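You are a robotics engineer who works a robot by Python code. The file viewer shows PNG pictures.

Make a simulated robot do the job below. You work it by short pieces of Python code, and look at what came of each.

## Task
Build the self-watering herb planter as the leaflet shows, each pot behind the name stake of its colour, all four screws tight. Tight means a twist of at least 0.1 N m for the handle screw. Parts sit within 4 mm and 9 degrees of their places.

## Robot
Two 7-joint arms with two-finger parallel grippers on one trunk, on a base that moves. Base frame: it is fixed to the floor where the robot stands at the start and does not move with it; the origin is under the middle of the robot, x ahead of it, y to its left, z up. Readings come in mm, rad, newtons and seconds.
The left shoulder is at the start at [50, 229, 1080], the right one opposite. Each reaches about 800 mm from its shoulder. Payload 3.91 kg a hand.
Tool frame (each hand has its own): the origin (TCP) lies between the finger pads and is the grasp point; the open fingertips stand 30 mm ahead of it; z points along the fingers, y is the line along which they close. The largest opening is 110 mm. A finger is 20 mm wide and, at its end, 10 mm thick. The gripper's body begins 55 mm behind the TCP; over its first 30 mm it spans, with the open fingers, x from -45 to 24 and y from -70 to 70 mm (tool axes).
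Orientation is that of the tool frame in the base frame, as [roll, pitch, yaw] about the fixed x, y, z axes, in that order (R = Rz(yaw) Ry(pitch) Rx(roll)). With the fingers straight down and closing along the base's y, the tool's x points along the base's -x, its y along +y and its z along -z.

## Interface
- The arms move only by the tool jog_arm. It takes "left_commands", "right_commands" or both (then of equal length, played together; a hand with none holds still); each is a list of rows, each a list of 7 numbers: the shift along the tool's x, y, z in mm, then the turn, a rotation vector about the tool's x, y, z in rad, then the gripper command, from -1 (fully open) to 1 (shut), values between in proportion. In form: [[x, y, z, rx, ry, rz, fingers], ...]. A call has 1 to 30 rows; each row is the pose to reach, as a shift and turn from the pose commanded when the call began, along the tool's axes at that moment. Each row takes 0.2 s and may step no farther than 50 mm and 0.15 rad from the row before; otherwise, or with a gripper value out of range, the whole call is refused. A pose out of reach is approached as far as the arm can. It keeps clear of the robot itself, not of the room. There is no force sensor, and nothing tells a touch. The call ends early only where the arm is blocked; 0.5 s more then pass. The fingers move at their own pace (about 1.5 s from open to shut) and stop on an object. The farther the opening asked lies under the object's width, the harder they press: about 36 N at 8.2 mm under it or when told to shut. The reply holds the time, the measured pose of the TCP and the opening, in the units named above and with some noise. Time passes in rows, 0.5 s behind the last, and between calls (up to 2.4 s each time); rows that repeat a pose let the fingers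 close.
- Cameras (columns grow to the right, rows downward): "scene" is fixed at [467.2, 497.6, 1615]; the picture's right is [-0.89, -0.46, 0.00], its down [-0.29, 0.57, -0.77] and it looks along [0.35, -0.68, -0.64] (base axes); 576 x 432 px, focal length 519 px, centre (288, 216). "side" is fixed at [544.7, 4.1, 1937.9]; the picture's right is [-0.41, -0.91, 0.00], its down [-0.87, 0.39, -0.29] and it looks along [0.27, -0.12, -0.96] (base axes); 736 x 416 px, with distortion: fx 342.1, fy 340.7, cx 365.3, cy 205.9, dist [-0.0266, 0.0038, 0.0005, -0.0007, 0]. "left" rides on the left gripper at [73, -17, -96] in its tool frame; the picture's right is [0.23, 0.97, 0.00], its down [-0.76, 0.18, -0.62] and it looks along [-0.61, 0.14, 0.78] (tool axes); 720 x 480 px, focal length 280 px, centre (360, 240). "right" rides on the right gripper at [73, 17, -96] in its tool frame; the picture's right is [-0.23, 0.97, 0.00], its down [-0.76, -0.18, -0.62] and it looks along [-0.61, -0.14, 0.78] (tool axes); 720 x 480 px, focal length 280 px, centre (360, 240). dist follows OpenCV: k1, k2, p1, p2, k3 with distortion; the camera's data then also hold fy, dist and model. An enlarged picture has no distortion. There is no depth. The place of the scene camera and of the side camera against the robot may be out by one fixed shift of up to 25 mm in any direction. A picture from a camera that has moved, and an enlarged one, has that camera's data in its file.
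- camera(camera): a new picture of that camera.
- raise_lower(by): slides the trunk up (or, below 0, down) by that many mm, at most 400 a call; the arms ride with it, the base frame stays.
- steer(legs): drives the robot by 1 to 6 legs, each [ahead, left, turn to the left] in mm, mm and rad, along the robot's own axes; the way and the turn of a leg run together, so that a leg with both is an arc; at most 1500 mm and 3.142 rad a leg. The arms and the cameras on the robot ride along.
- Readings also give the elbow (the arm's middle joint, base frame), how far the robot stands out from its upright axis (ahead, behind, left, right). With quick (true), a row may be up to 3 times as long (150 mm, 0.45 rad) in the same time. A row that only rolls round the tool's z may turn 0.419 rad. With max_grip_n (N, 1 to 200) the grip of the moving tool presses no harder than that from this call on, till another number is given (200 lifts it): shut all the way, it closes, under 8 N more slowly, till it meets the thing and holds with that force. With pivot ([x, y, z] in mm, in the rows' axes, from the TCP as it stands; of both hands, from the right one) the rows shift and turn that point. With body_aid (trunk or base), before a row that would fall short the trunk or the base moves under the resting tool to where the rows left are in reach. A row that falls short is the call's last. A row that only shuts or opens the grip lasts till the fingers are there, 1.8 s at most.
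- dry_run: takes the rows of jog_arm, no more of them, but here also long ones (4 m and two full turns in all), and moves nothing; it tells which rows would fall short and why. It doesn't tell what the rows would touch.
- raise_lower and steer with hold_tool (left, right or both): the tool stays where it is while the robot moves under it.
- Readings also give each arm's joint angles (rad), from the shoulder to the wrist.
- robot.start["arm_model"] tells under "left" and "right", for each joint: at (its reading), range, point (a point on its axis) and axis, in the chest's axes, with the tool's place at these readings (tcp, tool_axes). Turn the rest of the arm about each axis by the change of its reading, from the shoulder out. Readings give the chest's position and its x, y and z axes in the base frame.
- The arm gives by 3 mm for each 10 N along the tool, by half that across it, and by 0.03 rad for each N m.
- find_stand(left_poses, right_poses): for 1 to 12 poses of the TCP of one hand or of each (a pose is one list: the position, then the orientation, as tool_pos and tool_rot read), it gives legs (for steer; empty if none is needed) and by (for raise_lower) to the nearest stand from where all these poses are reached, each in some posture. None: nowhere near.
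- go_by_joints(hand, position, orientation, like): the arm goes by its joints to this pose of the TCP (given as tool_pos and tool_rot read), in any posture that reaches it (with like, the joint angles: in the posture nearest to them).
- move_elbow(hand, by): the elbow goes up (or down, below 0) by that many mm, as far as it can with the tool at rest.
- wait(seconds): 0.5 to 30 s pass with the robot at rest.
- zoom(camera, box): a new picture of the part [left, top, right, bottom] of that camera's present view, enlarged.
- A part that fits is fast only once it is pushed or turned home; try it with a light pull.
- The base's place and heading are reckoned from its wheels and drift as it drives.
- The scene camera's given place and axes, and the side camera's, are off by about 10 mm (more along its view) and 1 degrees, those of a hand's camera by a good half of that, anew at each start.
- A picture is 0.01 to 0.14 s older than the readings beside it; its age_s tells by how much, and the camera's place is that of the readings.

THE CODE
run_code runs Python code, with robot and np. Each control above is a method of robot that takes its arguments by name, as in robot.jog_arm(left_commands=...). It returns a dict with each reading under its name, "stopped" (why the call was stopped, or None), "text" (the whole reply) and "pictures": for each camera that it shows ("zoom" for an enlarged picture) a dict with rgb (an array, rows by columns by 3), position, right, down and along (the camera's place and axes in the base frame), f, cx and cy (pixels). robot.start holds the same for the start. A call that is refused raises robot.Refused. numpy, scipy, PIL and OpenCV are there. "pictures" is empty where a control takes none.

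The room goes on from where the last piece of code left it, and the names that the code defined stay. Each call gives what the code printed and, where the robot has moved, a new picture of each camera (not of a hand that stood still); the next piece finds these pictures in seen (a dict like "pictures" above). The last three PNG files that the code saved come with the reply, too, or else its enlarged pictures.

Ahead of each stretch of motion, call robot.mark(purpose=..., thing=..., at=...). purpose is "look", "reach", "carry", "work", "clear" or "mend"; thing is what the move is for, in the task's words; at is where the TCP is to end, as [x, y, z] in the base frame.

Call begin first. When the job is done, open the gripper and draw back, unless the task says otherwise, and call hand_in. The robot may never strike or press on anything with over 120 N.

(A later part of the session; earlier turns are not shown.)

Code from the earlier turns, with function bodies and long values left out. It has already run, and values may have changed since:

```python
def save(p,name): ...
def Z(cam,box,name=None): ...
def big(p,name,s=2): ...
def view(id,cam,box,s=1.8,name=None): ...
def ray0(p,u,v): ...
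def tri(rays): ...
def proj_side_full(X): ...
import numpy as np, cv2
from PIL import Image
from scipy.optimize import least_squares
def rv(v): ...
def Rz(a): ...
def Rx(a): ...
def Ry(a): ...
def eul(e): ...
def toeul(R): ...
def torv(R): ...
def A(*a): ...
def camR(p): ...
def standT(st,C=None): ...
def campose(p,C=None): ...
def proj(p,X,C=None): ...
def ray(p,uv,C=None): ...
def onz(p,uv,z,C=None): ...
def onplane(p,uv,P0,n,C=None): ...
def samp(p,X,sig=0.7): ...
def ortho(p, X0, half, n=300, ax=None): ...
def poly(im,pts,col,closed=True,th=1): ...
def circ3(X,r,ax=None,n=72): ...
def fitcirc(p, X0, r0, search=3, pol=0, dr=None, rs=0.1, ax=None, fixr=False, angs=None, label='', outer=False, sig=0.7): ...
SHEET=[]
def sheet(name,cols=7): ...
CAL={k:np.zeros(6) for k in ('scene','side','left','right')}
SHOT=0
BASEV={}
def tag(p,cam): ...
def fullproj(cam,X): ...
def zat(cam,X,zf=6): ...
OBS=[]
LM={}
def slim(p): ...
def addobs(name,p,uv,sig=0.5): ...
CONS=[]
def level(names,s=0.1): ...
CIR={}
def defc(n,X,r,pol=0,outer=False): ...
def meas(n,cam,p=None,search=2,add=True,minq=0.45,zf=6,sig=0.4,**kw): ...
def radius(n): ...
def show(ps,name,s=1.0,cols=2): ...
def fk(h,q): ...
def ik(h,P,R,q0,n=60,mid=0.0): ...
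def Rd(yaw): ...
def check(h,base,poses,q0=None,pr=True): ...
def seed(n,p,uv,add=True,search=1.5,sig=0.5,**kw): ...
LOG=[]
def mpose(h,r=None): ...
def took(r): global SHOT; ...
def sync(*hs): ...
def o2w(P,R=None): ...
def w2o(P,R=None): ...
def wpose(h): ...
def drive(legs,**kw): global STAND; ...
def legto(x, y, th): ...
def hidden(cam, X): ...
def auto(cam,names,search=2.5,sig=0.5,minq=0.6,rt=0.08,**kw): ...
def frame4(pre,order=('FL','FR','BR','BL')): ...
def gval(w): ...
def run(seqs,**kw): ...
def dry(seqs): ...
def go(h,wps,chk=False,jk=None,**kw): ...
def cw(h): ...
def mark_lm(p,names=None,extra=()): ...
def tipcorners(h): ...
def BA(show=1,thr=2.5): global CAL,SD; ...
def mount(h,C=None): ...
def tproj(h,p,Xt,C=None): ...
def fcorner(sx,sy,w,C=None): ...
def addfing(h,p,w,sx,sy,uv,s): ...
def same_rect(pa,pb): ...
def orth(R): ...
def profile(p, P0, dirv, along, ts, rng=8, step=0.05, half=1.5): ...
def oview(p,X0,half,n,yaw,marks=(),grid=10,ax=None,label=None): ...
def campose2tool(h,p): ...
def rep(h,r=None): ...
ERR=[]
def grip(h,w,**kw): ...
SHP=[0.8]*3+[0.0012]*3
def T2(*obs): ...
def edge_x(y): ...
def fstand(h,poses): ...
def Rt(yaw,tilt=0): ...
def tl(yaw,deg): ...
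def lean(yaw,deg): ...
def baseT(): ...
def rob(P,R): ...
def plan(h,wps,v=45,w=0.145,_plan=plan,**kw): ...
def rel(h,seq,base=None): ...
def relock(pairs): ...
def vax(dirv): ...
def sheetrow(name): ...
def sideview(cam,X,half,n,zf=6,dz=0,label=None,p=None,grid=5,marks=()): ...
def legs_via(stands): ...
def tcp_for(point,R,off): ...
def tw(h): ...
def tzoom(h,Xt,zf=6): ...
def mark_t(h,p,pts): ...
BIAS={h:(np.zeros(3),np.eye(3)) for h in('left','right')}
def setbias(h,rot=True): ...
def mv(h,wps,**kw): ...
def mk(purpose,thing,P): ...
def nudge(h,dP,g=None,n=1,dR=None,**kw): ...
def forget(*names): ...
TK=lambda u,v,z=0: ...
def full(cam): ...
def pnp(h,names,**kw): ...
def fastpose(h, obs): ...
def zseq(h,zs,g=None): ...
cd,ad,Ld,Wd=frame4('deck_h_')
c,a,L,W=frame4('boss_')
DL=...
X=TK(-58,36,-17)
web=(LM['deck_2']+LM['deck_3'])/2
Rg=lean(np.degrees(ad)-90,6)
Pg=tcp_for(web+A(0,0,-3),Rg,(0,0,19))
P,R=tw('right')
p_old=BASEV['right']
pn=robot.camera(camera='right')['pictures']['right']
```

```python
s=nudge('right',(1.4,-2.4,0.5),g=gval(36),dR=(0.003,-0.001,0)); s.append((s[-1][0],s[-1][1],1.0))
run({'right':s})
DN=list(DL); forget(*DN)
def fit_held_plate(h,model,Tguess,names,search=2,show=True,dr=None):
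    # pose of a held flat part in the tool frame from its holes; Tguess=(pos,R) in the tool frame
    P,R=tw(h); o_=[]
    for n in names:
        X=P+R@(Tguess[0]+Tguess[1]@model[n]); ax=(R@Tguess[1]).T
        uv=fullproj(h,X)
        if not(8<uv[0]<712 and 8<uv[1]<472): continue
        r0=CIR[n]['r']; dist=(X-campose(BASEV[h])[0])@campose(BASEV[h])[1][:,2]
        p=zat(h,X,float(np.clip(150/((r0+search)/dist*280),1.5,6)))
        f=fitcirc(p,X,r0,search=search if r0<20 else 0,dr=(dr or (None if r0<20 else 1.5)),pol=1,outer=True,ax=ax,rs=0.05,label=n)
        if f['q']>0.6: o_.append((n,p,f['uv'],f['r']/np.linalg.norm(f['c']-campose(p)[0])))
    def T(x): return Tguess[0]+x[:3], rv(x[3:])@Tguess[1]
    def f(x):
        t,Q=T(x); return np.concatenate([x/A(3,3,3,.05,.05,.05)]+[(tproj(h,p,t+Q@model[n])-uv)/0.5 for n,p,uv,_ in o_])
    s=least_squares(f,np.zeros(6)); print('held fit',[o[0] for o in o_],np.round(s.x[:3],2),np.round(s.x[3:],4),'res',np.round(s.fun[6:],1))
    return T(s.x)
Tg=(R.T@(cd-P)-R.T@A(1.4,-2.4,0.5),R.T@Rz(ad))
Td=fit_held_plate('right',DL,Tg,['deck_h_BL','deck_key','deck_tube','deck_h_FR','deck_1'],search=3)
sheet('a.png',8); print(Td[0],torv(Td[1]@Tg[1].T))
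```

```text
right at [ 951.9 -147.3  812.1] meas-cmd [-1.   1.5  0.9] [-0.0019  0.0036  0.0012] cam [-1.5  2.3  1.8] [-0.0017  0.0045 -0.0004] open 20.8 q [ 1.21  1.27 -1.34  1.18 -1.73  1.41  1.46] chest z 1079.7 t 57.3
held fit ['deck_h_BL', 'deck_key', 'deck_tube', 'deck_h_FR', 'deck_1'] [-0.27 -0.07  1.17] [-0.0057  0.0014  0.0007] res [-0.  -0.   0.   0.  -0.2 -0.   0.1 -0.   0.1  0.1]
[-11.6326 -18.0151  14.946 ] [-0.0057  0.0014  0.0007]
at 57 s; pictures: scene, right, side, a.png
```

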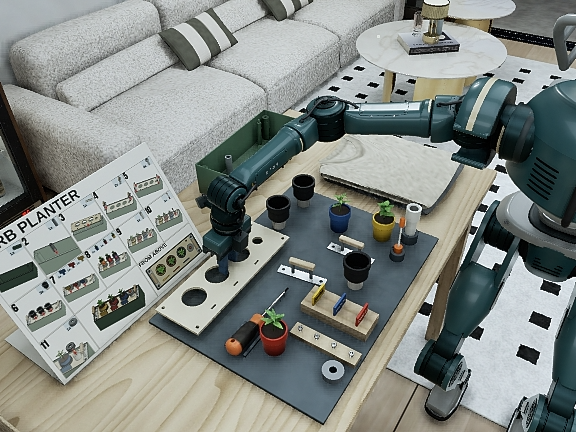

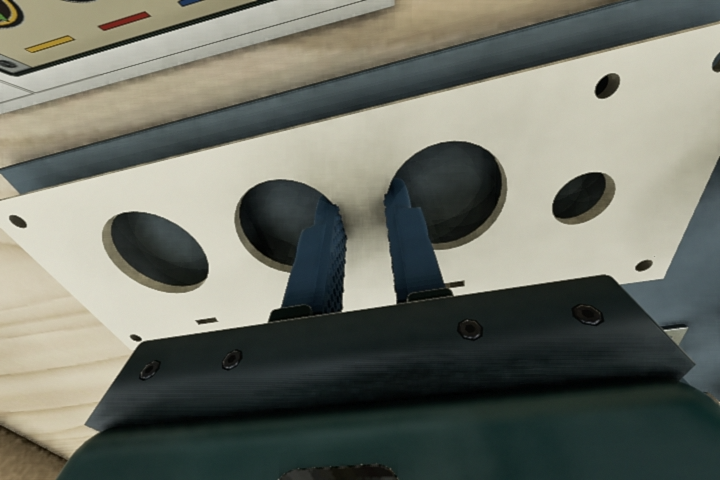

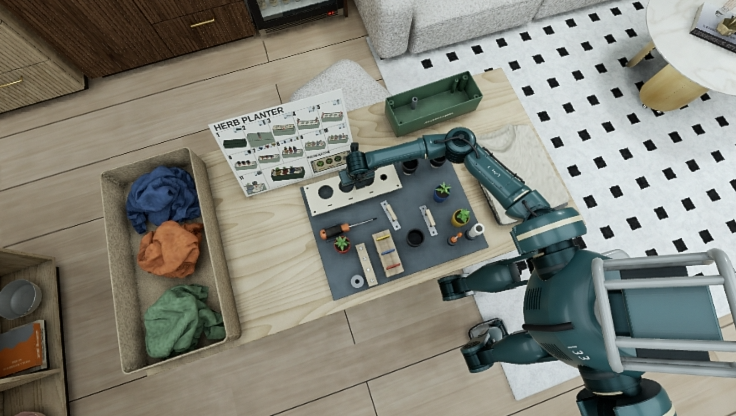

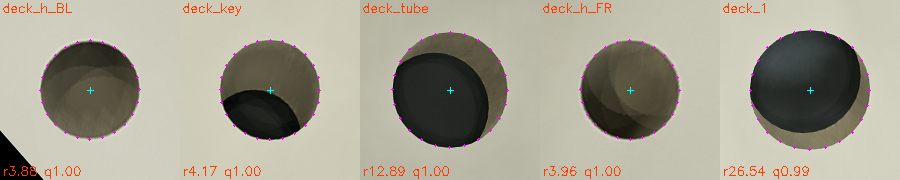

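```python
def tool_for(Pw,Rw,T):
    R=Rw@T[1].T; return Pw-R@T[0],R
P,R=tw('right'); Pc,Rc=cw('right')
Pt,Rp=tool_for(TK(0,0,30),Rz(a),Td); print(Pt,torv(Rp@R.T))
BIAS['right']=(A(-0.5,-0.3,1.3),rv([-0.001,0,0.002]))
mk('carry','deck plate',Pt-A(0,0,23))
r=mv('right',[(P+A(0,0,105),R),(P+A(-5,-290,112),R),(Pt+A(0,0,40),Rp),(Pt,Rp)],chk=True,blend=70,v=40,vend=(20,12))
Td=fit_held_plate('right',DL,Td,['deck_h_BL','deck_key','deck_tube','deck_h_FR'],search=2)
def fixed_held(h,model,T,names,cams=('side','scene'),search=3,minq=0.6):
    P,R=tw(h); out=[]
    for cam in cams:
        for n in names:
            Xt=T[0]+T[1]@model[n]; X=P+R@Xt; p=zat(cam,X,6)
            if p is None: continue
            r0=CIR[n]['r']; f=fitcirc(p,X,r0,search=search,pol=CIR[n]['pol'],outer=CIR[n]['outer'],rs=0.05,label=n+' '+cam[:2],ax=(R@T[1]).T)
            if f['q']>minq and abs(f['r']/r0-1)<0.1: out.append((p,f['uv'],Xt,n))
            else: cv2.line(SHEET[-1],(0,0),(40,40),(255,0,0),3)
    return out
def solve_tool(h,fixed,sig=0.6):
    k='sh%s%d'%(h[0],SHOT); CAL.setdefault(k,np.zeros(6)); ob=[o for o in OBS if o['p']['shot']==k[2:] and o['p']['cam']==h]; tw(h)
    def f(x):
        CAL[k]=x*SHP; P,R=tw(h)
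        return np.concatenate([x]+[(proj(o['p'],LM[o['n']])-o['uv'])/o['s'] for o in ob]+[(proj(p,P+R@Xt)-uv)/sig for p,uv,Xt,n in fixed])
    s=least_squares(f,np.zeros(6)); f(s.x); print('solve_tool',np.round(s.x,1),'res',np.round(s.fun[6:],1)); return tw(h)
fx=fixed_held('right',DL,Td,['deck_h_BL','deck_h_FL','deck_h_BR','deck_h_FR','deck_key'])
P,R=solve_tool('right',fx); setbias('right')
def in_tank(P,R,T):
    return Rz(-a)@(P+R@T[0]-c), torv(Rz(-a)@R@T[1])
print('deck in tank',*in_tank(P,R,Td))
sheet('a.png',7)
```

```text
[1129.7998 -554.7481  887.4741] [-0.001  -0.001   0.0491]
dry: every row is in reach
right at [1131.1 -556.3  887. ] meas-cmd [ 0.8 -1.8  0.8] [-0.004   0.0035  0.0051] cam [-1.7 -1.7  1.9] [-0.0044  0.0028  0.0035] open 20.8 q [ 1.47  1.97 -1.54  0.88 -1.54  1.46  0.39] chest z 1070.1 t 61.6
held fit ['deck_h_BL', 'deck_key', 'deck_tube', 'deck_h_FR'] [ 0.04 -0.01 -0.01] [-0.0004  0.     -0.0005] res [ 0.   0.   0.   0.  -0.  -0.1 -0.   0. ]
solve_tool [ 0.8  0.3  0.7 -0.3  0.   0.5] res [-0.2 -0.6 -0.2 -0.6 -0.3  0.1  0.5  0.2  0.1  0.   0.7  0.3]
bias [-1.02 -1.51  2.46] [-0.0048  0.0026  0.0041]
deck in tank [ 1.3128 -0.4933 31.1297] [-0.0024 -0.0044  0.0025]
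at 62 s; pictures: scene, right, side, a.png
```

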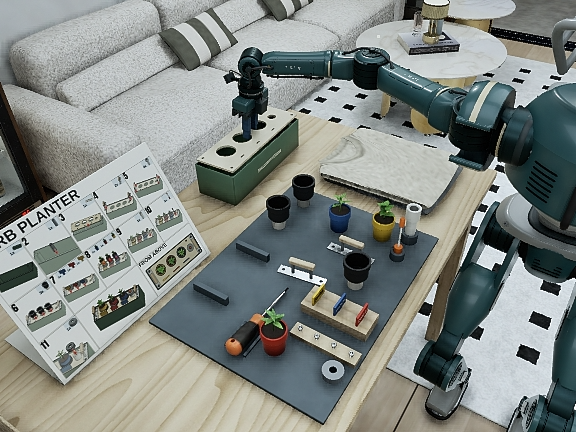

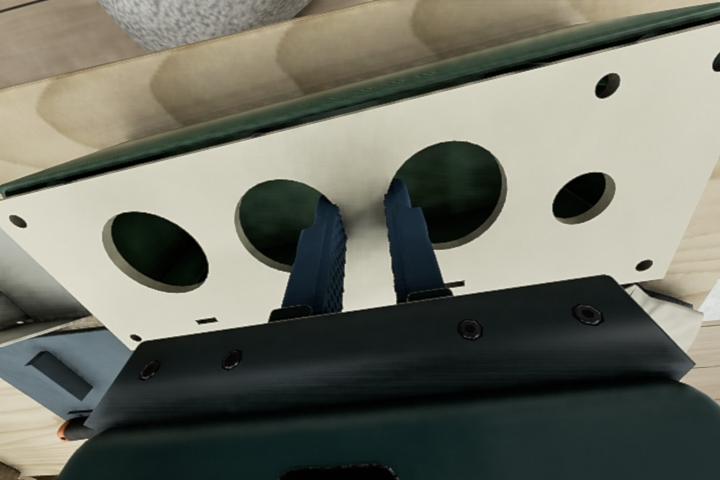

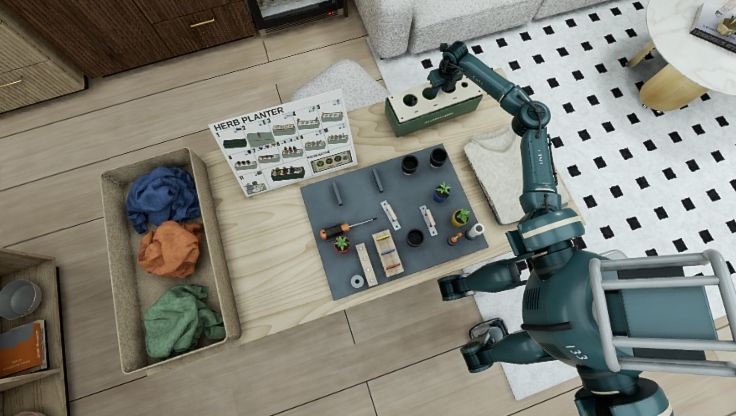

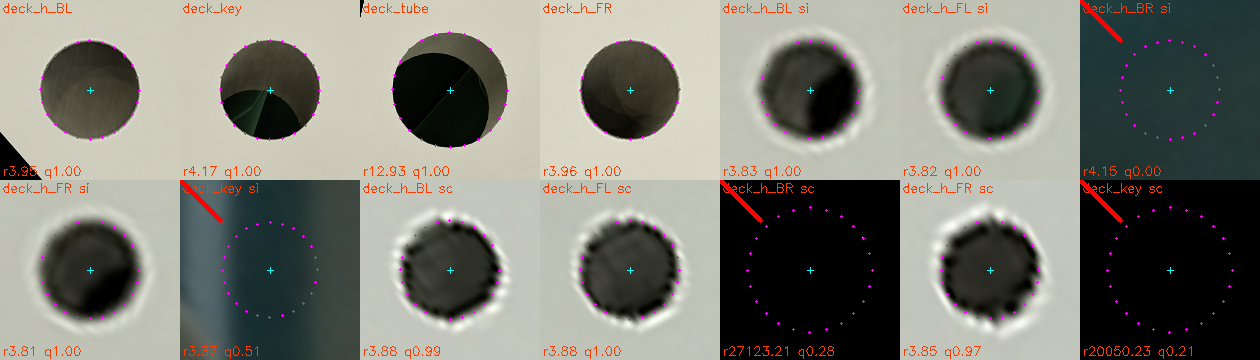

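```python
Pt,Rp=tool_for(TK(0,0,23.5),Rz(a),Td)
mv('right',[(Pt,Rp)],v=4)
fx=fixed_held('right',DL,Td,['deck_h_BL','deck_h_FL','deck_h_FR'])
P,R=solve_tool('right',fx); setbias('right'); print('deck in tank',*in_tank(P,R,Td)); SHEET.clear()
show([zat('scene',TK(-160,-30,16),6),zat('scene',TK(160,-50,16),6)],'a.png')
```

```text
right at [1130.7 -553.2  879.5] meas-cmd [-0.1  0.1  1. ] [-0.0059 -0.004  -0.0021] cam [-0.9  2.2  0.2] [-0.0046 -0.003  -0.0012] open 20.8 q [ 1.48  1.97 -1.57  0.89 -1.53  1.43  0.42] chest z 1070.1 t 62.4
solve_tool [-0.7 -1.9  2.1 -0.1  0.4 -0.1] res [-0.2  0.   0.2 -0.  -0.3 -0.2  0.1  0.3 -0.1  0.2 -0.3  0.3]
bias [-1.53  0.68  1.86] [-0.0046 -0.0027 -0.0013]
deck in tank [-2.2211 -0.4391 22.8566] [ 0.0053  0.0005 -0.0054]
at 62 s; pictures: scene, right, side, a.png
```

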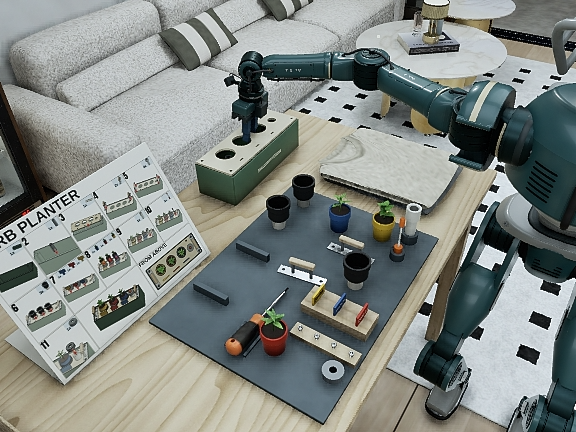

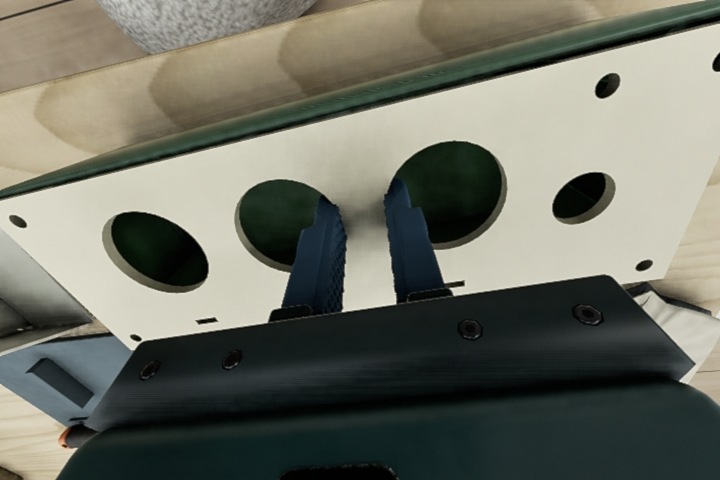

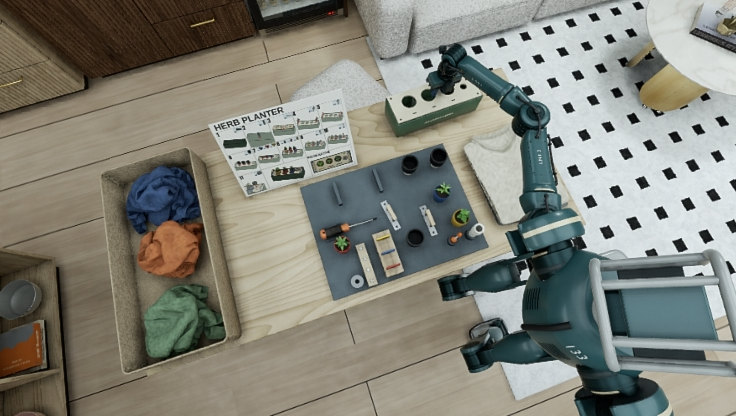

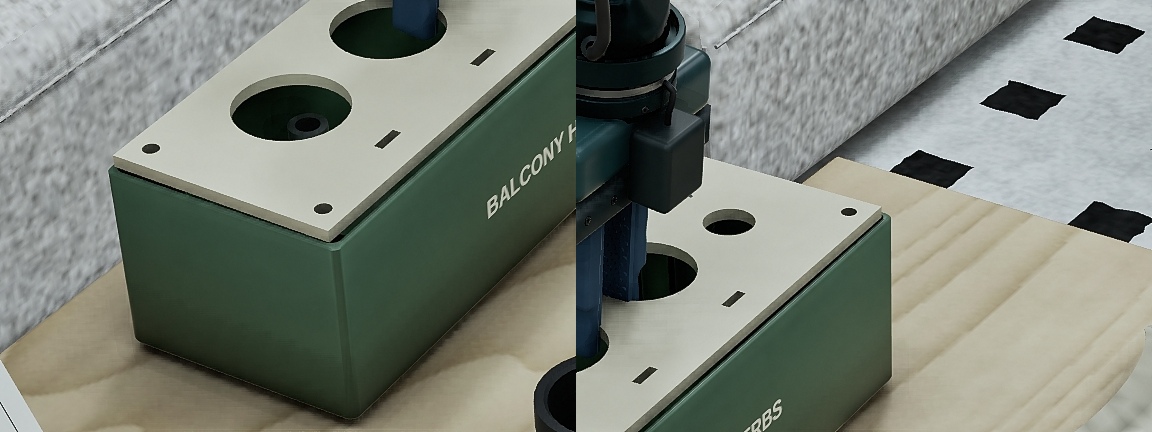

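```python
def tnudge(h,du,dv,dz,rot=(0,0,0),n=1,**kw):
    return run({h:nudge(h,Rz(a)@A(du,dv,dz),n=n,dR=Rz(a)@A(*rot),**kw)})
def deckpose():
    fx=fixed_held('right',DL,Td,['deck_h_BL','deck_h_FL','deck_h_FR'])
    P,R=solve_tool('right',fx); setbias('right'); print('deck in tank',*in_tank(P,R,Td)); SHEET.clear()
def blank(): Image.fromarray(np.zeros((8,8,3),np.uint8)).save('z.png')
tnudge('right',0.7,0.1,0,(-0.0012,0,0.0015))
deckpose(); blank()
for l in LOG[-4:]: print(l['right_joint angles'])
```

```text
right at [1130.7 -553.2  879.6] meas-cmd [-0.1  0.8  1.1] [-0.006  -0.0052 -0.0036] cam [-1.   2.9  0.3] [-0.0048 -0.0044 -0.0024] open 20.8 q [ 1.48  1.97 -1.57  0.89 -1.53  1.43  0.42] chest z 1070.1 t 62.7
solve_tool [-0.5 -1.9  1.8 -0.2  0.3 -0.1] res [-0.4 -0.1 -0.1 -0.1 -0.4 -0.1  0.2  0.2  0.2  0.2 -0.2  0.3]
bias [-1.39  1.36  1.74] [-0.0049 -0.0042 -0.0025]
deck in tank [-2.2009 -0.2294 22.7288] [ 0.0056  0.0002 -0.0051]
[1.213, 1.267, -1.337, 1.178, -1.73, 1.414, 1.456]
[1.471, 1.974, -1.539, 0.88, -1.541, 1.457, 0.394]
[1.484, 1.974, -1.574, 0.894, -1.531, 1.426, 0.415]
[1.484, 1.974, -1.574, 0.894, -1.531, 1.426, 0.415]
at 63 s; pictures: scene, side, z.png
```

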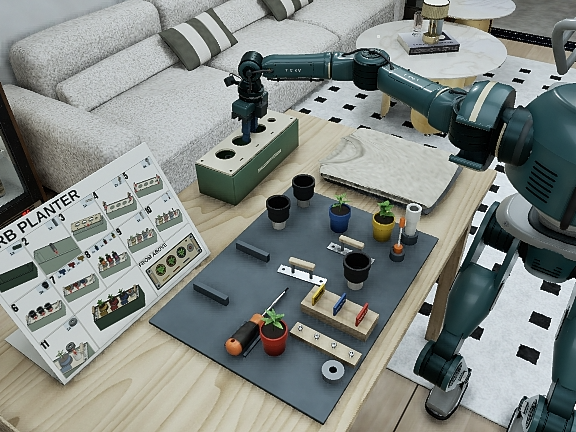

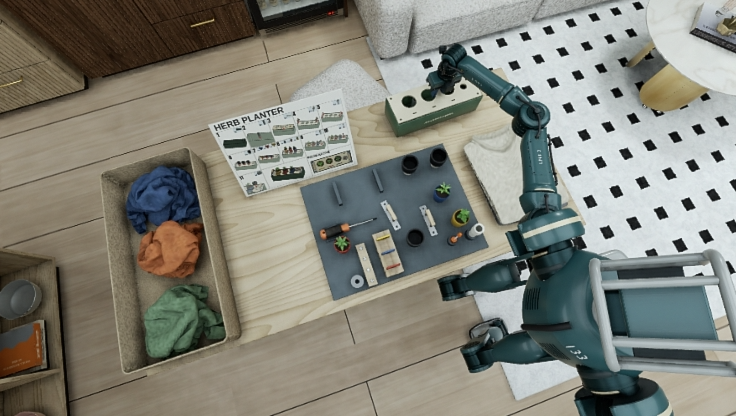

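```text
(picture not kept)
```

```python
tnudge('right',1.6,0.1,0,(-0.002,0,0.003),n=2)
deckpose(); blank()
for l in LOG[-2:]: print(l['right_joint angles'])
```

```text
right at [1132.5 -554.6  878.6] meas-cmd [1.7 0.9 0.1] [-0.0006 -0.0016  0.004 ] cam [-0.9  1.8  1.1] [ 0.0004 -0.003   0.0026] open 20.8 q [ 1.48  1.97 -1.58  0.87 -1.52  1.43  0.39] chest z 1070.1 t 63.3
solve_tool [ 0.6 -0.3  0.6 -0.5  0.1  0.6] res [-0.2 -0.2 -0.  -0.1 -0.2  0.2  0.1 -0.  -0.1 -0.2  0.5  0.4]
bias [-0.39  1.42  1.55] [-0.0002 -0.0029  0.0033]
deck in tank [-0.7017  0.6425 22.6541] [0.0021 0.0049 0.0037]
[1.484, 1.974, -1.574, 0.894, -1.531, 1.426, 0.415]
[1.485, 1.969, -1.576, 0.874, -1.524, 1.428, 0.393]
at 63 s; pictures: scene, side, z.png
```

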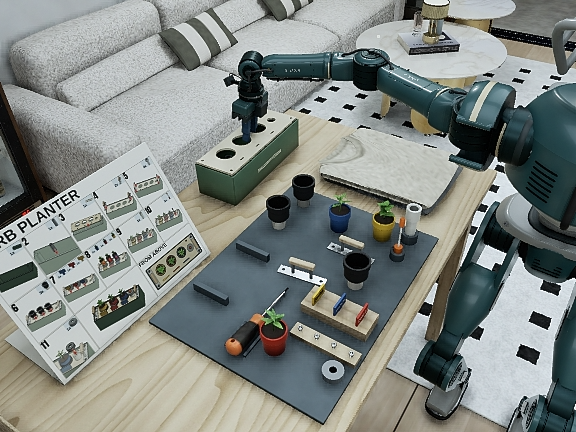

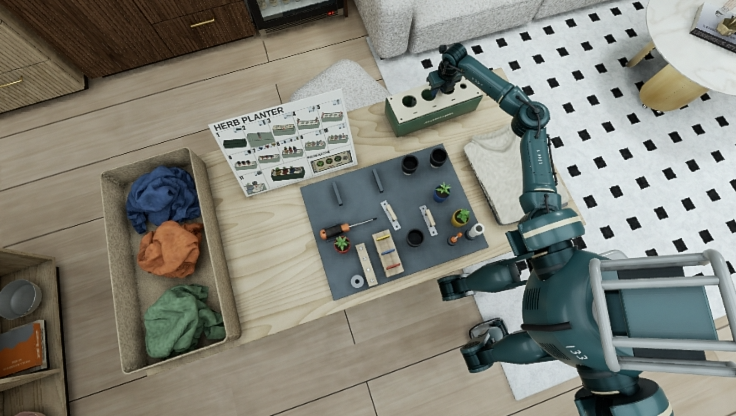

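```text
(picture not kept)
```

```python
tnudge('right',0.2,-0.4,-7,(0,-0.001,-0.0005),n=3)
deckpose()
show([zat('scene',TK(-160,-30,16),6),zat('scene',TK(160,-50,16),6)],'a.png')
```

```text
right at [1131.7 -553.6  874.9] meas-cmd [1.3 2.2 3.4] [ 0.0048 -0.0201  0.0051] cam [-0.4  1.1  5. ] [ 0.0023 -0.0213  0.0052] open 21.2 q [ 1.49  1.98 -1.6   0.9  -1.52  1.4   0.4 ] chest z 1070.8 t 64.3
solve_tool [-1.   0.7 -0.8 -2.6 -1.4  0.7] res [-0.6  1.5  0.3 -2.7 -0.6  1.1  0.4  3.8 -0.5 -5.6  0.6  1.4]
bias [-1.04  1.28  4.25] [-0.     -0.023   0.0061]
deck in tank [-0.3084 -0.1172 18.1554] [0.0221 0.0051 0.0061]
at 64 s; pictures: scene, right, side, a.png
```

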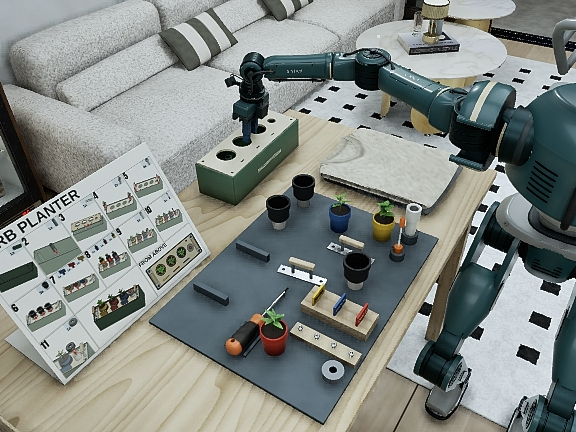

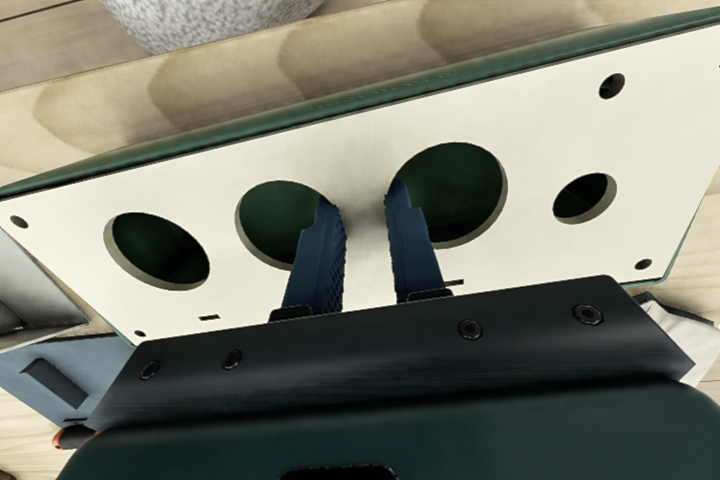

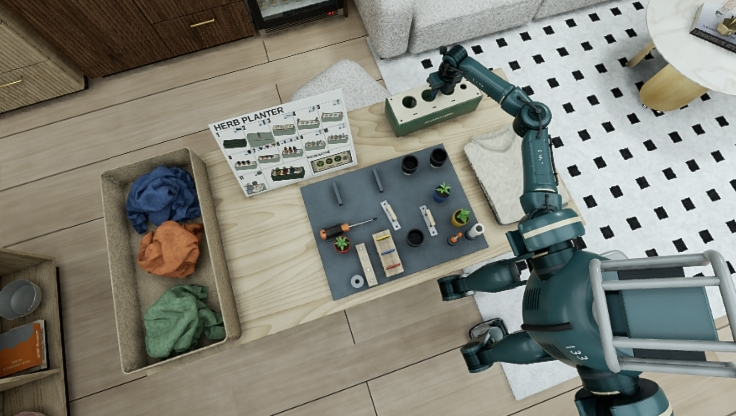

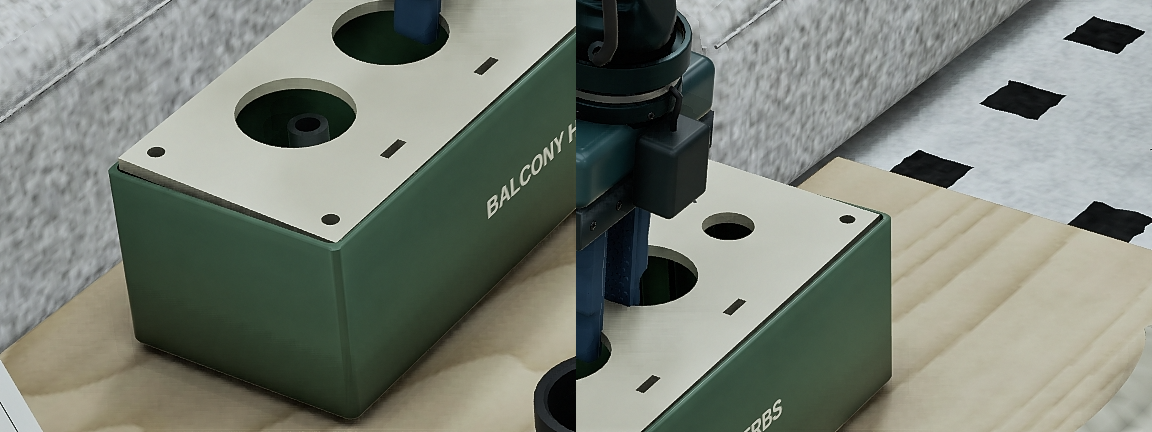

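```python
tnudge('right',0.2,-2.2,0.5,(0,0,-0.003),n=2)
Td=fit_held_plate('right',DL,Td,['deck_h_BL','deck_key','deck_tube','deck_h_FR'],search=3)
deckpose()
show([zat('scene',TK(-160,-30,16),6),zat('scene',TK(160,-50,16),6)],'a.png')
```

```text
right at [1131.1 -554.3  873.1] meas-cmd [2.9 1.5 1.1] [0.0005 0.0003 0.0025] cam [-0.2  1.   1.7] [ 0.0001 -0.0002  0.001 ] open 20.7 q [ 1.49  1.98 -1.6   0.89 -1.51  1.41  0.4 ] chest z 1071.2 t 65.0
held fit ['deck_h_BL', 'deck_key'] [-0.2   0.53 -0.66] [-0.0063  0.0081 -0.0013] res [ 0. -0. -0. -0.]
solve_tool [ 0.2  1.  -2.1 -0.3 -2.2  0.1] res [-0.8  1.4 -0.3 -2.   0.1  0.4  0.6  4.3 -0.7 -4.7  1.1 -0.5]
bias [ 0.23  1.78 -0.09] [-0.0002 -0.0028  0.0011]
deck in tank [-0.2092 -1.5198 15.127 ] [ 0.0101 -0.0025 -0.0014]
at 65 s; pictures: scene, right, side, a.png
```

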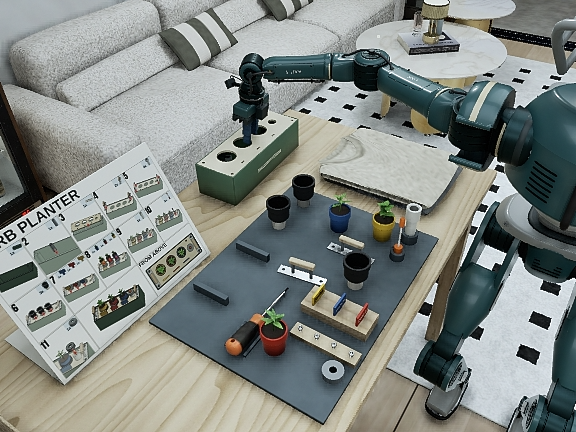

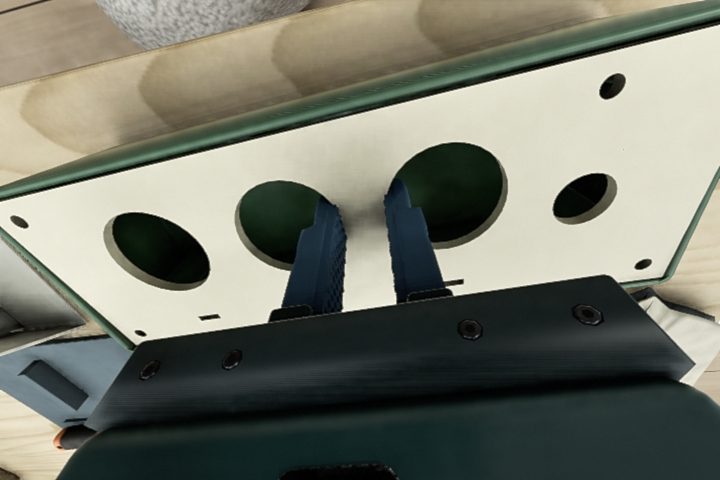

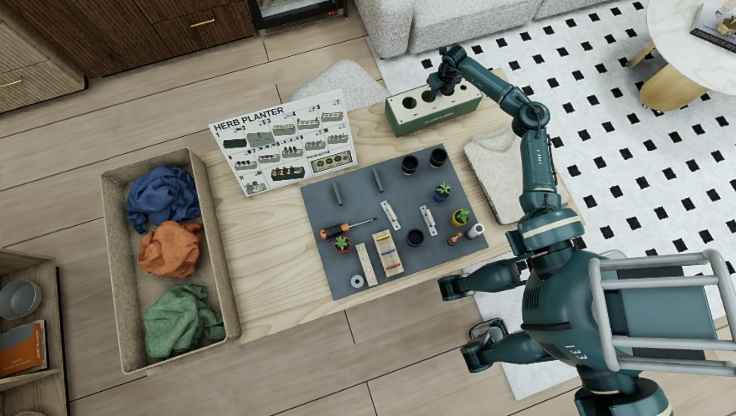

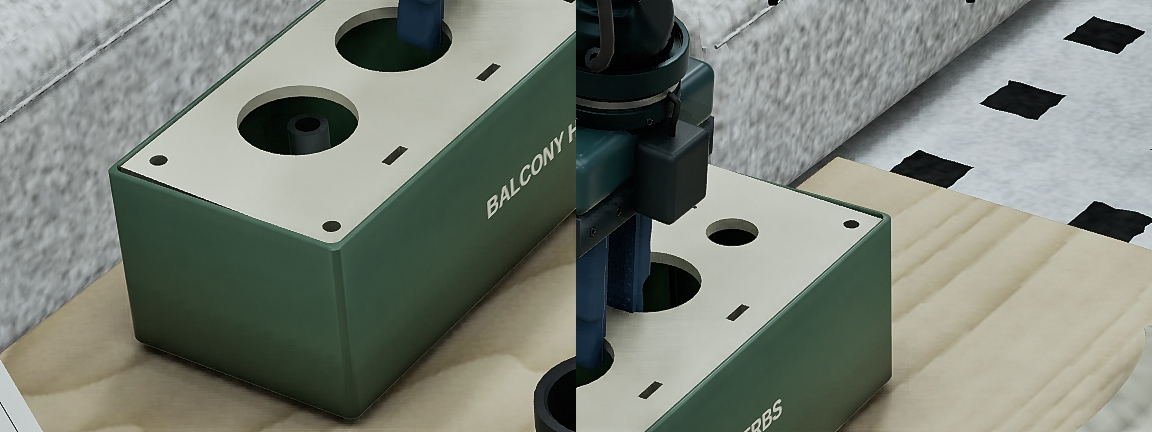

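```python
Td=fit_held_plate('right',DL,(Td[0],rv([0,0.015,0])@Td[1]),['deck_h_BL','deck_key','deck_tube','deck_h_FR','deck_1'],search=5)
deckpose()
P,R=tw('right')
Pt,Rp=tool_for(TK(0,-0.3,5.5),Rz(a),Td); print(Pt-P,torv(Rp@R.T))
mv('right',[(Pt,Rp)],v=3)
Td=fit_held_plate('right',DL,Td,['deck_h_BL','deck_key','deck_tube','deck_h_FR','deck_1'],search=3)
deckpose()
show([zat('scene',TK(-160,-30,16),6),zat('scene',TK(160,-50,16),6)],'a.png')
```

```text
held fit ['deck_h_BL', 'deck_key', 'deck_tube', 'deck_h_FR'] [-0.   -0.54  1.18] [-0.0046  0.018  -0.002 ] res [ 0.   0.  -0.1 -0.1  0.4  0.1 -0.2  0.1]
solve_tool [ 0.6  0.1 -0.2  0.2 -0.2  0. ] res [-0.4 -0.3 -0.3 -0.1 -0.  -0.1  0.3  0.3  0.2 -0.1  0.4 -0.2]
bias [0.28 1.09 1.53] [ 0.0003 -0.0005  0.001 ]
deck in tank [-0.0798 -1.3516 15.6044] [ 0.0407 -0.0068 -0.0002]
[  1.7017  -0.2758 -10.6552] [0.0089 0.0403 0.0002]
right at [1130.3 -555.9  863.4] meas-cmd [0.3 0.2 2.1] [-0.0004 -0.0013  0.0017] cam [-1.5  1.4  3.4] [-0.0002 -0.0023 -0.0006] open 20.7 q [ 1.51  1.94 -1.65  0.81 -1.47  1.43  0.36] chest z 1071.5 t 66.1
held fit ['deck_h_BL', 'deck_key', 'deck_tube', 'deck_h_FR', 'deck_1'] [ 0.01 -0.   -0.04] [ 0.0009 -0.0014  0.0001] res [-0.  -0.   0.  -0.  -0.2 -0.   0.   0.1  0.2  0.1]
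solve_tool [ 1.  -0.3 -0.2 -0.5  0.   0.5] res [-0.2 -0.1 -0.3  0.1 -0.2  0.2  0.1 -0.5  0.1 -0.   0.6  0.2]
bias [-0.7   1.03  3.26] [-0.0007 -0.0023  0.0001]
deck in tank [ 0.1195 -1.2217  7.2386] [ 0.0005 -0.     -0.0009]
at 66 s; pictures: scene, right, side, a.png
```

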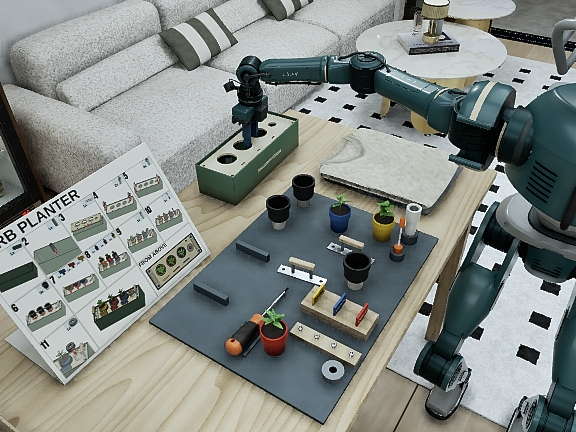

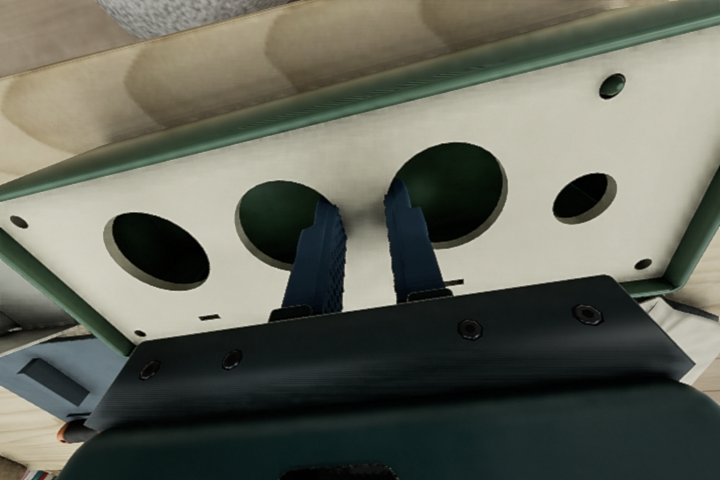

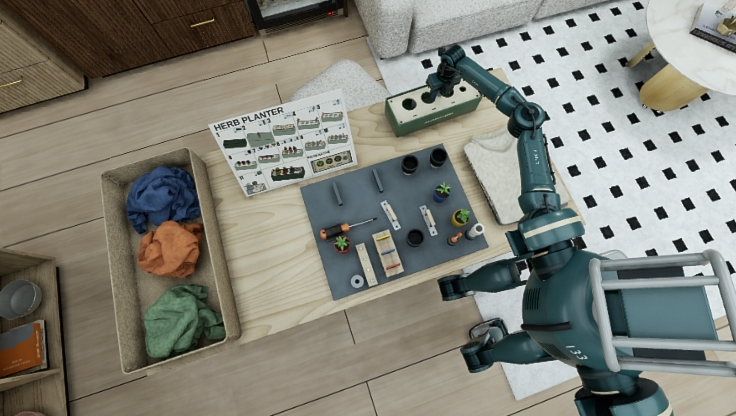

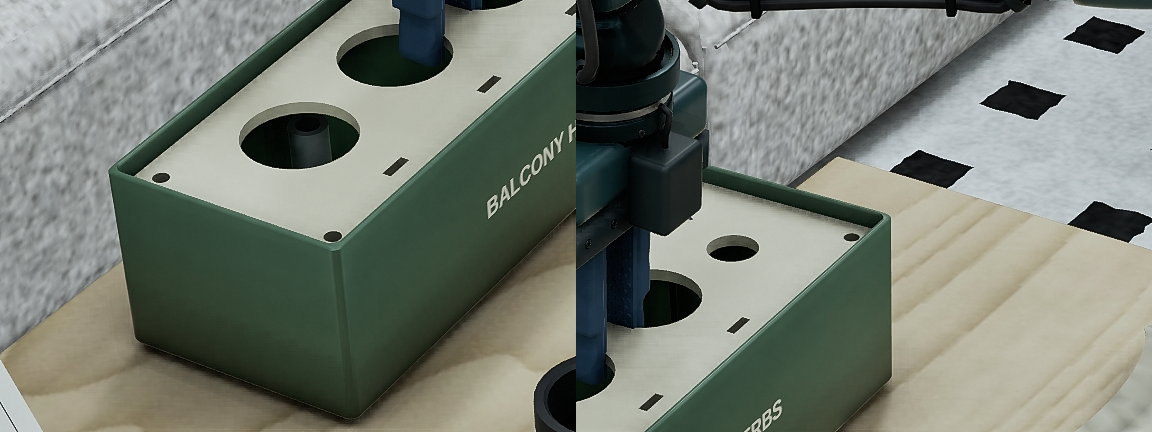

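```python
tnudge('right',0,1.1,0.6,n=2)
Td=fit_held_plate('right',DL,Td,['deck_h_BL','deck_key','deck_tube','deck_h_FR'],search=2)
deckpose()
for k in ('FL','BL','FR'):
    X=LM['boss_'+k]; oview(zat('side',X,8),X+A(0,0,7.2),8,240,a,grid=2,marks=[X],label=k)
X=TK(116,46,7.2); oview(zat('right',X,6),X,8,240,a,grid=2,marks=[X],label='key')
sheetrow('a.png')
```

```text
right at [1130.6 -556.   863.7] meas-cmd [-0.5  0.2  1.8] [ 0.0017 -0.0005 -0.0001] cam [-0.7  1.3  3.6] [0.0028 0.0006 0.0005] open 20.7 q [ 1.51  1.93 -1.64  0.8  -1.47  1.43  0.35] chest z 1071.4 t 66.7
held fit ['deck_h_BL', 'deck_key', 'deck_tube', 'deck_h_FR'] [-0.    0.    0.01] [-0.0003 -0.0001  0.0001] res [-0.  -0.   0.   0.1 -0.1 -0.   0.1 -0.1]
solve_tool [-0.9 -0.1 -0.8 -0.7  0.2  0.4] res [-0.3 -0.3 -0.3 -0.2 -0.6 -0.2  0.3 -0.3  0.1 -0.2  0.3  0.4]
bias [-1.45  1.11  2.9 ] [0.0019 0.0009 0.0009]
deck in tank [ 0.0497 -0.9395  7.5488] [-0.0029  0.0021 -0.0002]
at 67 s; pictures: scene, side, a.png
```

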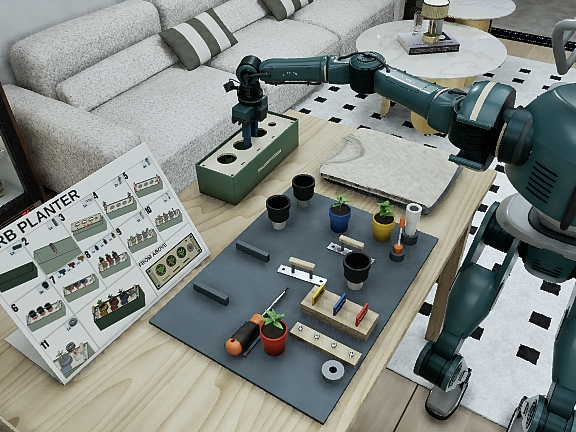

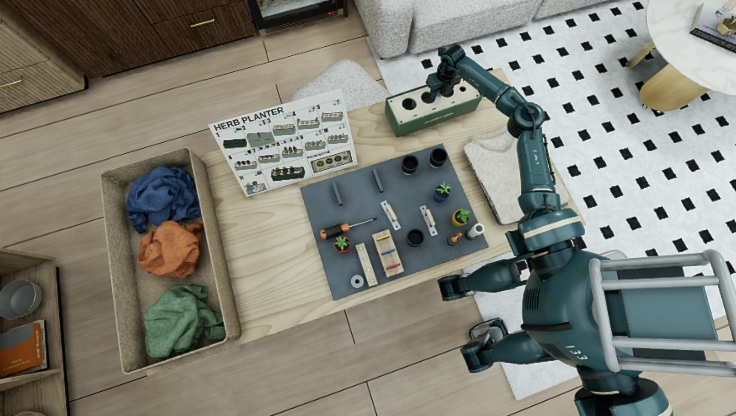

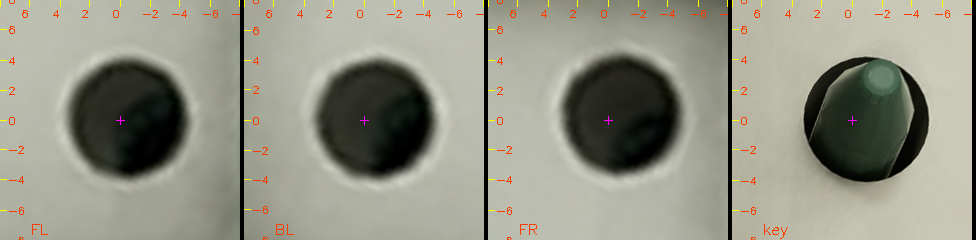

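```python
tnudge('right',0,0.8,-0.4,n=1)
deckpose(); blank()
```

```text
right at [1132.5 -555.2  864. ] meas-cmd [0.7 1.  2.5] [-0.0005 -0.0023 -0.0023] cam [-1.8  1.4  3.2] [ 0.001  -0.0025 -0.0007] open 20.7 q [ 1.51  1.93 -1.65  0.8  -1.47  1.43  0.35] chest z 1071.5 t 67.3
solve_tool [-0.  -0.2 -0.1 -0.7  0.2  0. ] res [-0.2 -0.1 -0.1  0.1 -0.3 -0.1  0.2 -0.5  0.3 -0.1 -0.   0.6]
bias [-1.83  1.21  3.13] [ 0.0002 -0.0022 -0.0006]
deck in tank [-0.0274 -0.4467  7.3208] [ 0.0002  0.0007 -0.0018]
at 67 s; pictures: scene, side, z.png
```

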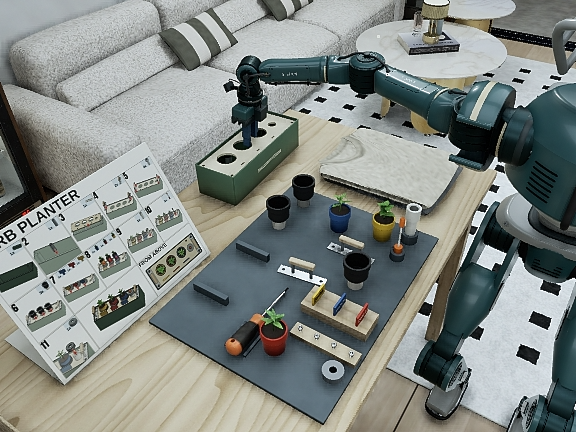

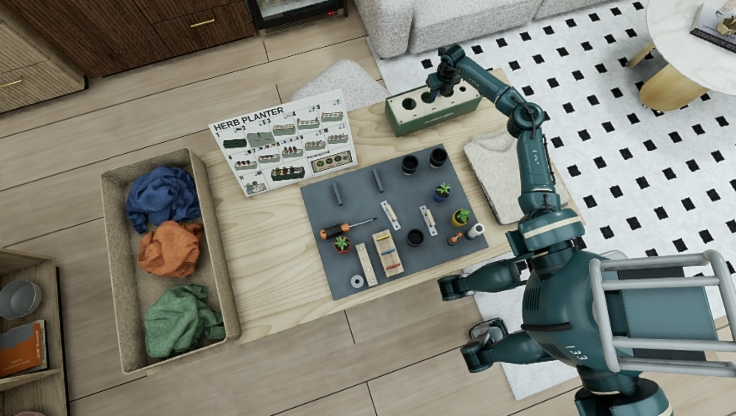

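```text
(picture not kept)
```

```python
P,R=tw('right'); X=P+R@(Td[0]+Td[1]@DL['deck_tube']); p=zat('right',X,4)
for t in (5,6,7): oview(p,X-A(0,0,t),16,200,a,grid=0,marks=[circ3(X-A(0,0,t),12.95)],label='t=%d'%t)
sheetrow('b.png')
Tdeck=(P+R@Td[0],R@Td[1])
mk('clear','deck plate',P+A(0,0,70))
grip('right',42)
hA=(LM['hA_far']+LM['hA_near'])/2; dA=LM['hA_far']-LM['hA_near']; aA=np.arctan2(dA[1],dA[0])
Rg=lean(np.degrees(aA)-180,8); Pg=tcp_for(hA+A(0,0,36),Rg,(0,0,22))
P,R=cw('right'); BIAS['right']=(A(-1,0.3,1.8),np.eye(3))
mk('reach','handle',Pg)
r=go('right',[(P+A(0,0,85),None),(P+A(-120,130,105),None,gval(36)),(Pg+A(20,-20,115),Rg),(Pg+A(1,0,70),Rg)],chk=True,blend=50)
o=auto('right',['hA_far','hA_near','hB_far','hB_near','scr1','scr2'],search=4); BA(); setbias('right')
for n in DL:
    defc('D'+n[4:],Tdeck[0]+Tdeck[1]@DL[n],CIR[n]['r'],1,True)
DW=['D'+n[4:] for n in DL]; print(DW)
o=auto('side',[n for n in DW if CIR[n]['r']<20],search=1.5,sig=0.4); o=auto('scene',[n for n in DW if CIR[n]['r']<20],search=1.5,sig=0.4)
sheet('a.png',8)
```

```text
right at [1132.5 -556.9  862. ] meas-cmd [ 0.7 -0.7  0.5] [-0.0005 -0.0023 -0.0023] cam [-1.9 -0.6  1.6] [ 0.0011 -0.0026 -0.001 ] open 41.9 q [ 1.51  1.93 -1.65  0.79 -1.47  1.43  0.35] chest z 1071.5 t 68.0
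dry: every row is in reach
right at [ 794.8 -208.5  900.6] meas-cmd [-1.6  1.3  0.4] [-0.0019  0.0008  0.0022] cam [-2.7  2.6  1. ] [-0.0027  0.001   0.0022] open 36.0 q [ 1.25  1.49 -1.18  1.99 -1.7   1.69  1.87] chest z 1073.0 t 71.4
right ok: {'hA_far': [0.6, 0.4], 'hB_far': [0.9, 1.1], 'scr1': [0.9, 0.0]}
BA obs 183 cost 74.9 rms 0.26 outl []
bias [-3.14  2.27  1.82] [-0.0036  0.0012  0.0022]
['D_h_BL', 'D_h_FL', 'D_h_BR', 'D_h_FR', 'D_key', 'D_1', 'D_2', 'D_3', 'D_tube']
side ok: {'D_h_BL': [-0.2, 0.0], 'D_h_FL': [-0.1, -0.0], 'D_h_BR': [0.2, -0.2], 'D_h_FR': [-0.1, -0.0], 'D_key': [0.0, -0.1], 'D_tube': [0.1, -0.2]}
scene ok: {'D_h_BL': [-0.2, 0.3], 'D_h_FL': [-0.2, 0.3], 'D_h_BR': [-0.1, 0.1], 'D_h_FR': [0.0, 0.1], 'D_key': [0.1, 0.1], 'D_tube': [0.1, 0.1]}
at 71 s; pictures: scene, right, side, b.png, a.png
```

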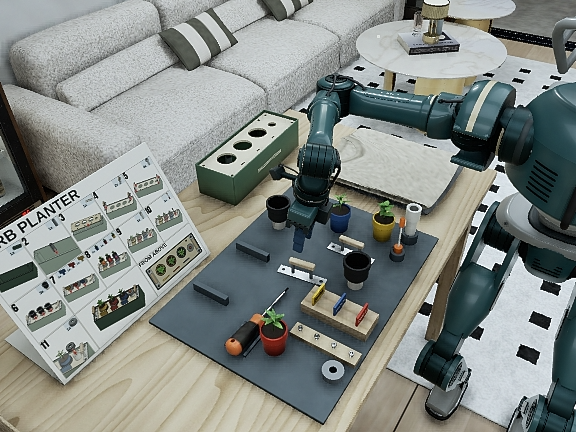

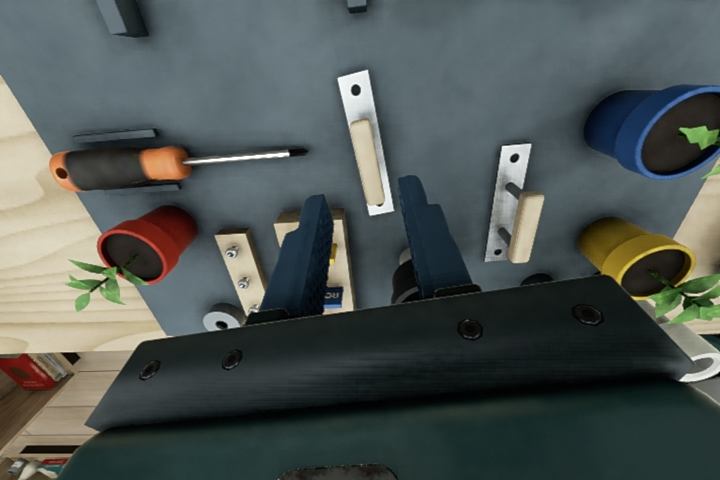

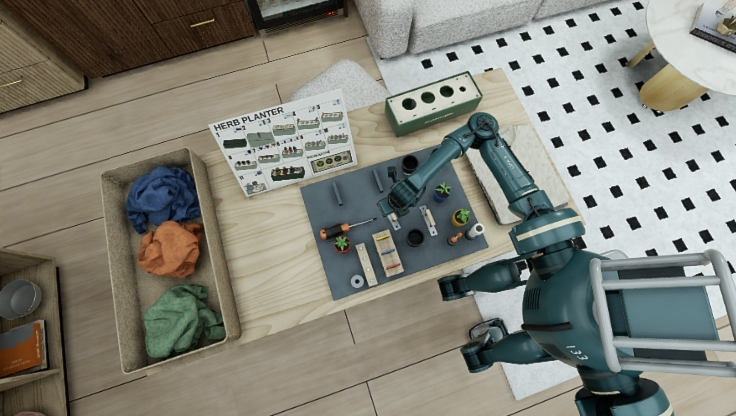

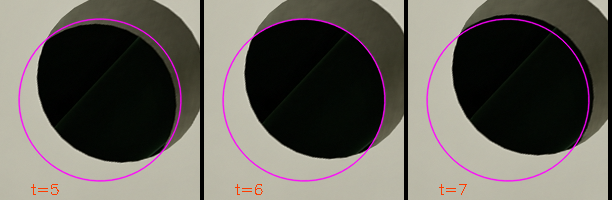

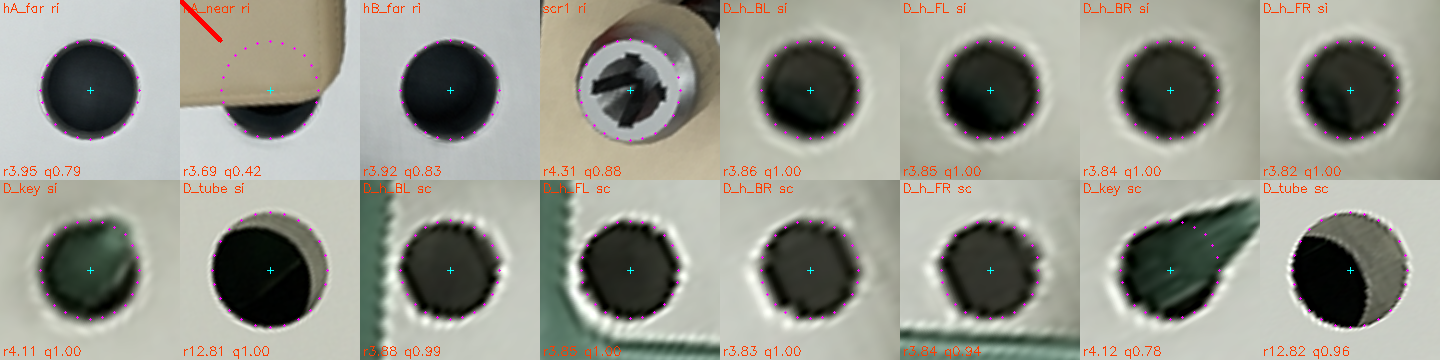

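```python
def rigid2d(names,model,s=0.05):
    Mm=np.array([model[n] for n in names]); Mm=Mm-Mm.mean(0)
    def fn(*P):
        Q=np.array(P); Q=Q-Q.mean(0); th=np.arctan2((Mm[:,0]*Q[:,1]-Mm[:,1]*Q[:,0]).sum(),(Mm[:,:2]*Q[:,:2]).sum())
        return (Q-Mm@Rz(th).T).ravel()/s
    CONS.append((names,fn))
DM={'D'+n[4:]:DL[n] for n in DL}
rigid2d(['D_h_BL','D_h_FL','D_h_BR','D_h_FR','D_key','D_tube'],DM)
def frames():
    global c,a,cD,aD
    c,a,_,_=frame4('boss_'); cD,aD,_,_=frame4('D_h_')
    for n in ('D_1','D_2','D_3'): LM[n]=cD+Rz(aD)@DM[n]
DK=lambda u,v,z=0: cD+Rz(aD)@A(u,v,z)
BA(); frames(); print('deck in tank',Rz(-a)@(cD-c),aD-a); setbias('right')
pdrv=tag(robot.zoom(camera='right',box=[30,80,330,280])['pictures']['zoom'],'right')
hA=(LM['hA_far']+LM['hA_near'])/2; dA=LM['hA_far']-LM['hA_near']; aA=np.arctan2(dA[1],dA[0])
Rg=lean(np.degrees(aA)-180,8); Pg=tcp_for(hA+A(0,0,36),Rg,(0,0,22))
mv('right',[(Pg,Rg)],v=25,vend=(15,8))
o=auto('right',['hA_far','hB_far','scr1','scr2'],search=3); P,R=fastpose('right',o); setbias('right'); print('err',P-Pg,torv(R@Rg.T))
SHEET.clear(); show([pdrv],'a.png',1.6)
```

```text
BA obs 195 cost 76.3 rms 0.36 outl []
deck in tank [-0.1792 -0.1591  7.0946] -0.0015302231448930392
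bias [-3.14  2.26  1.82] [-0.0036  0.0012  0.0022]
right at [ 798.5 -211.1  829.1] meas-cmd [-0.   1.   0.8] [-0.0055  0.0021  0.0048] cam [-1.4  1.4  2.6] [-0.0049  0.0016  0.0045] open 36.0 q [ 1.11  1.5  -1.26  1.98 -1.8   1.48  1.89] chest z 1073.0 t 72.7
right ok: {'hA_far': [-0.3, 0.4], 'hB_far': [-0.5, 0.3]}
bias [-1.21  0.95  2.27] [-0.0049  0.0012  0.0056]
err [ 1.9311 -1.3127  0.45  ] [-0.0013  0.      0.0034]
at 73 s; pictures: scene, right, side, a.png
```

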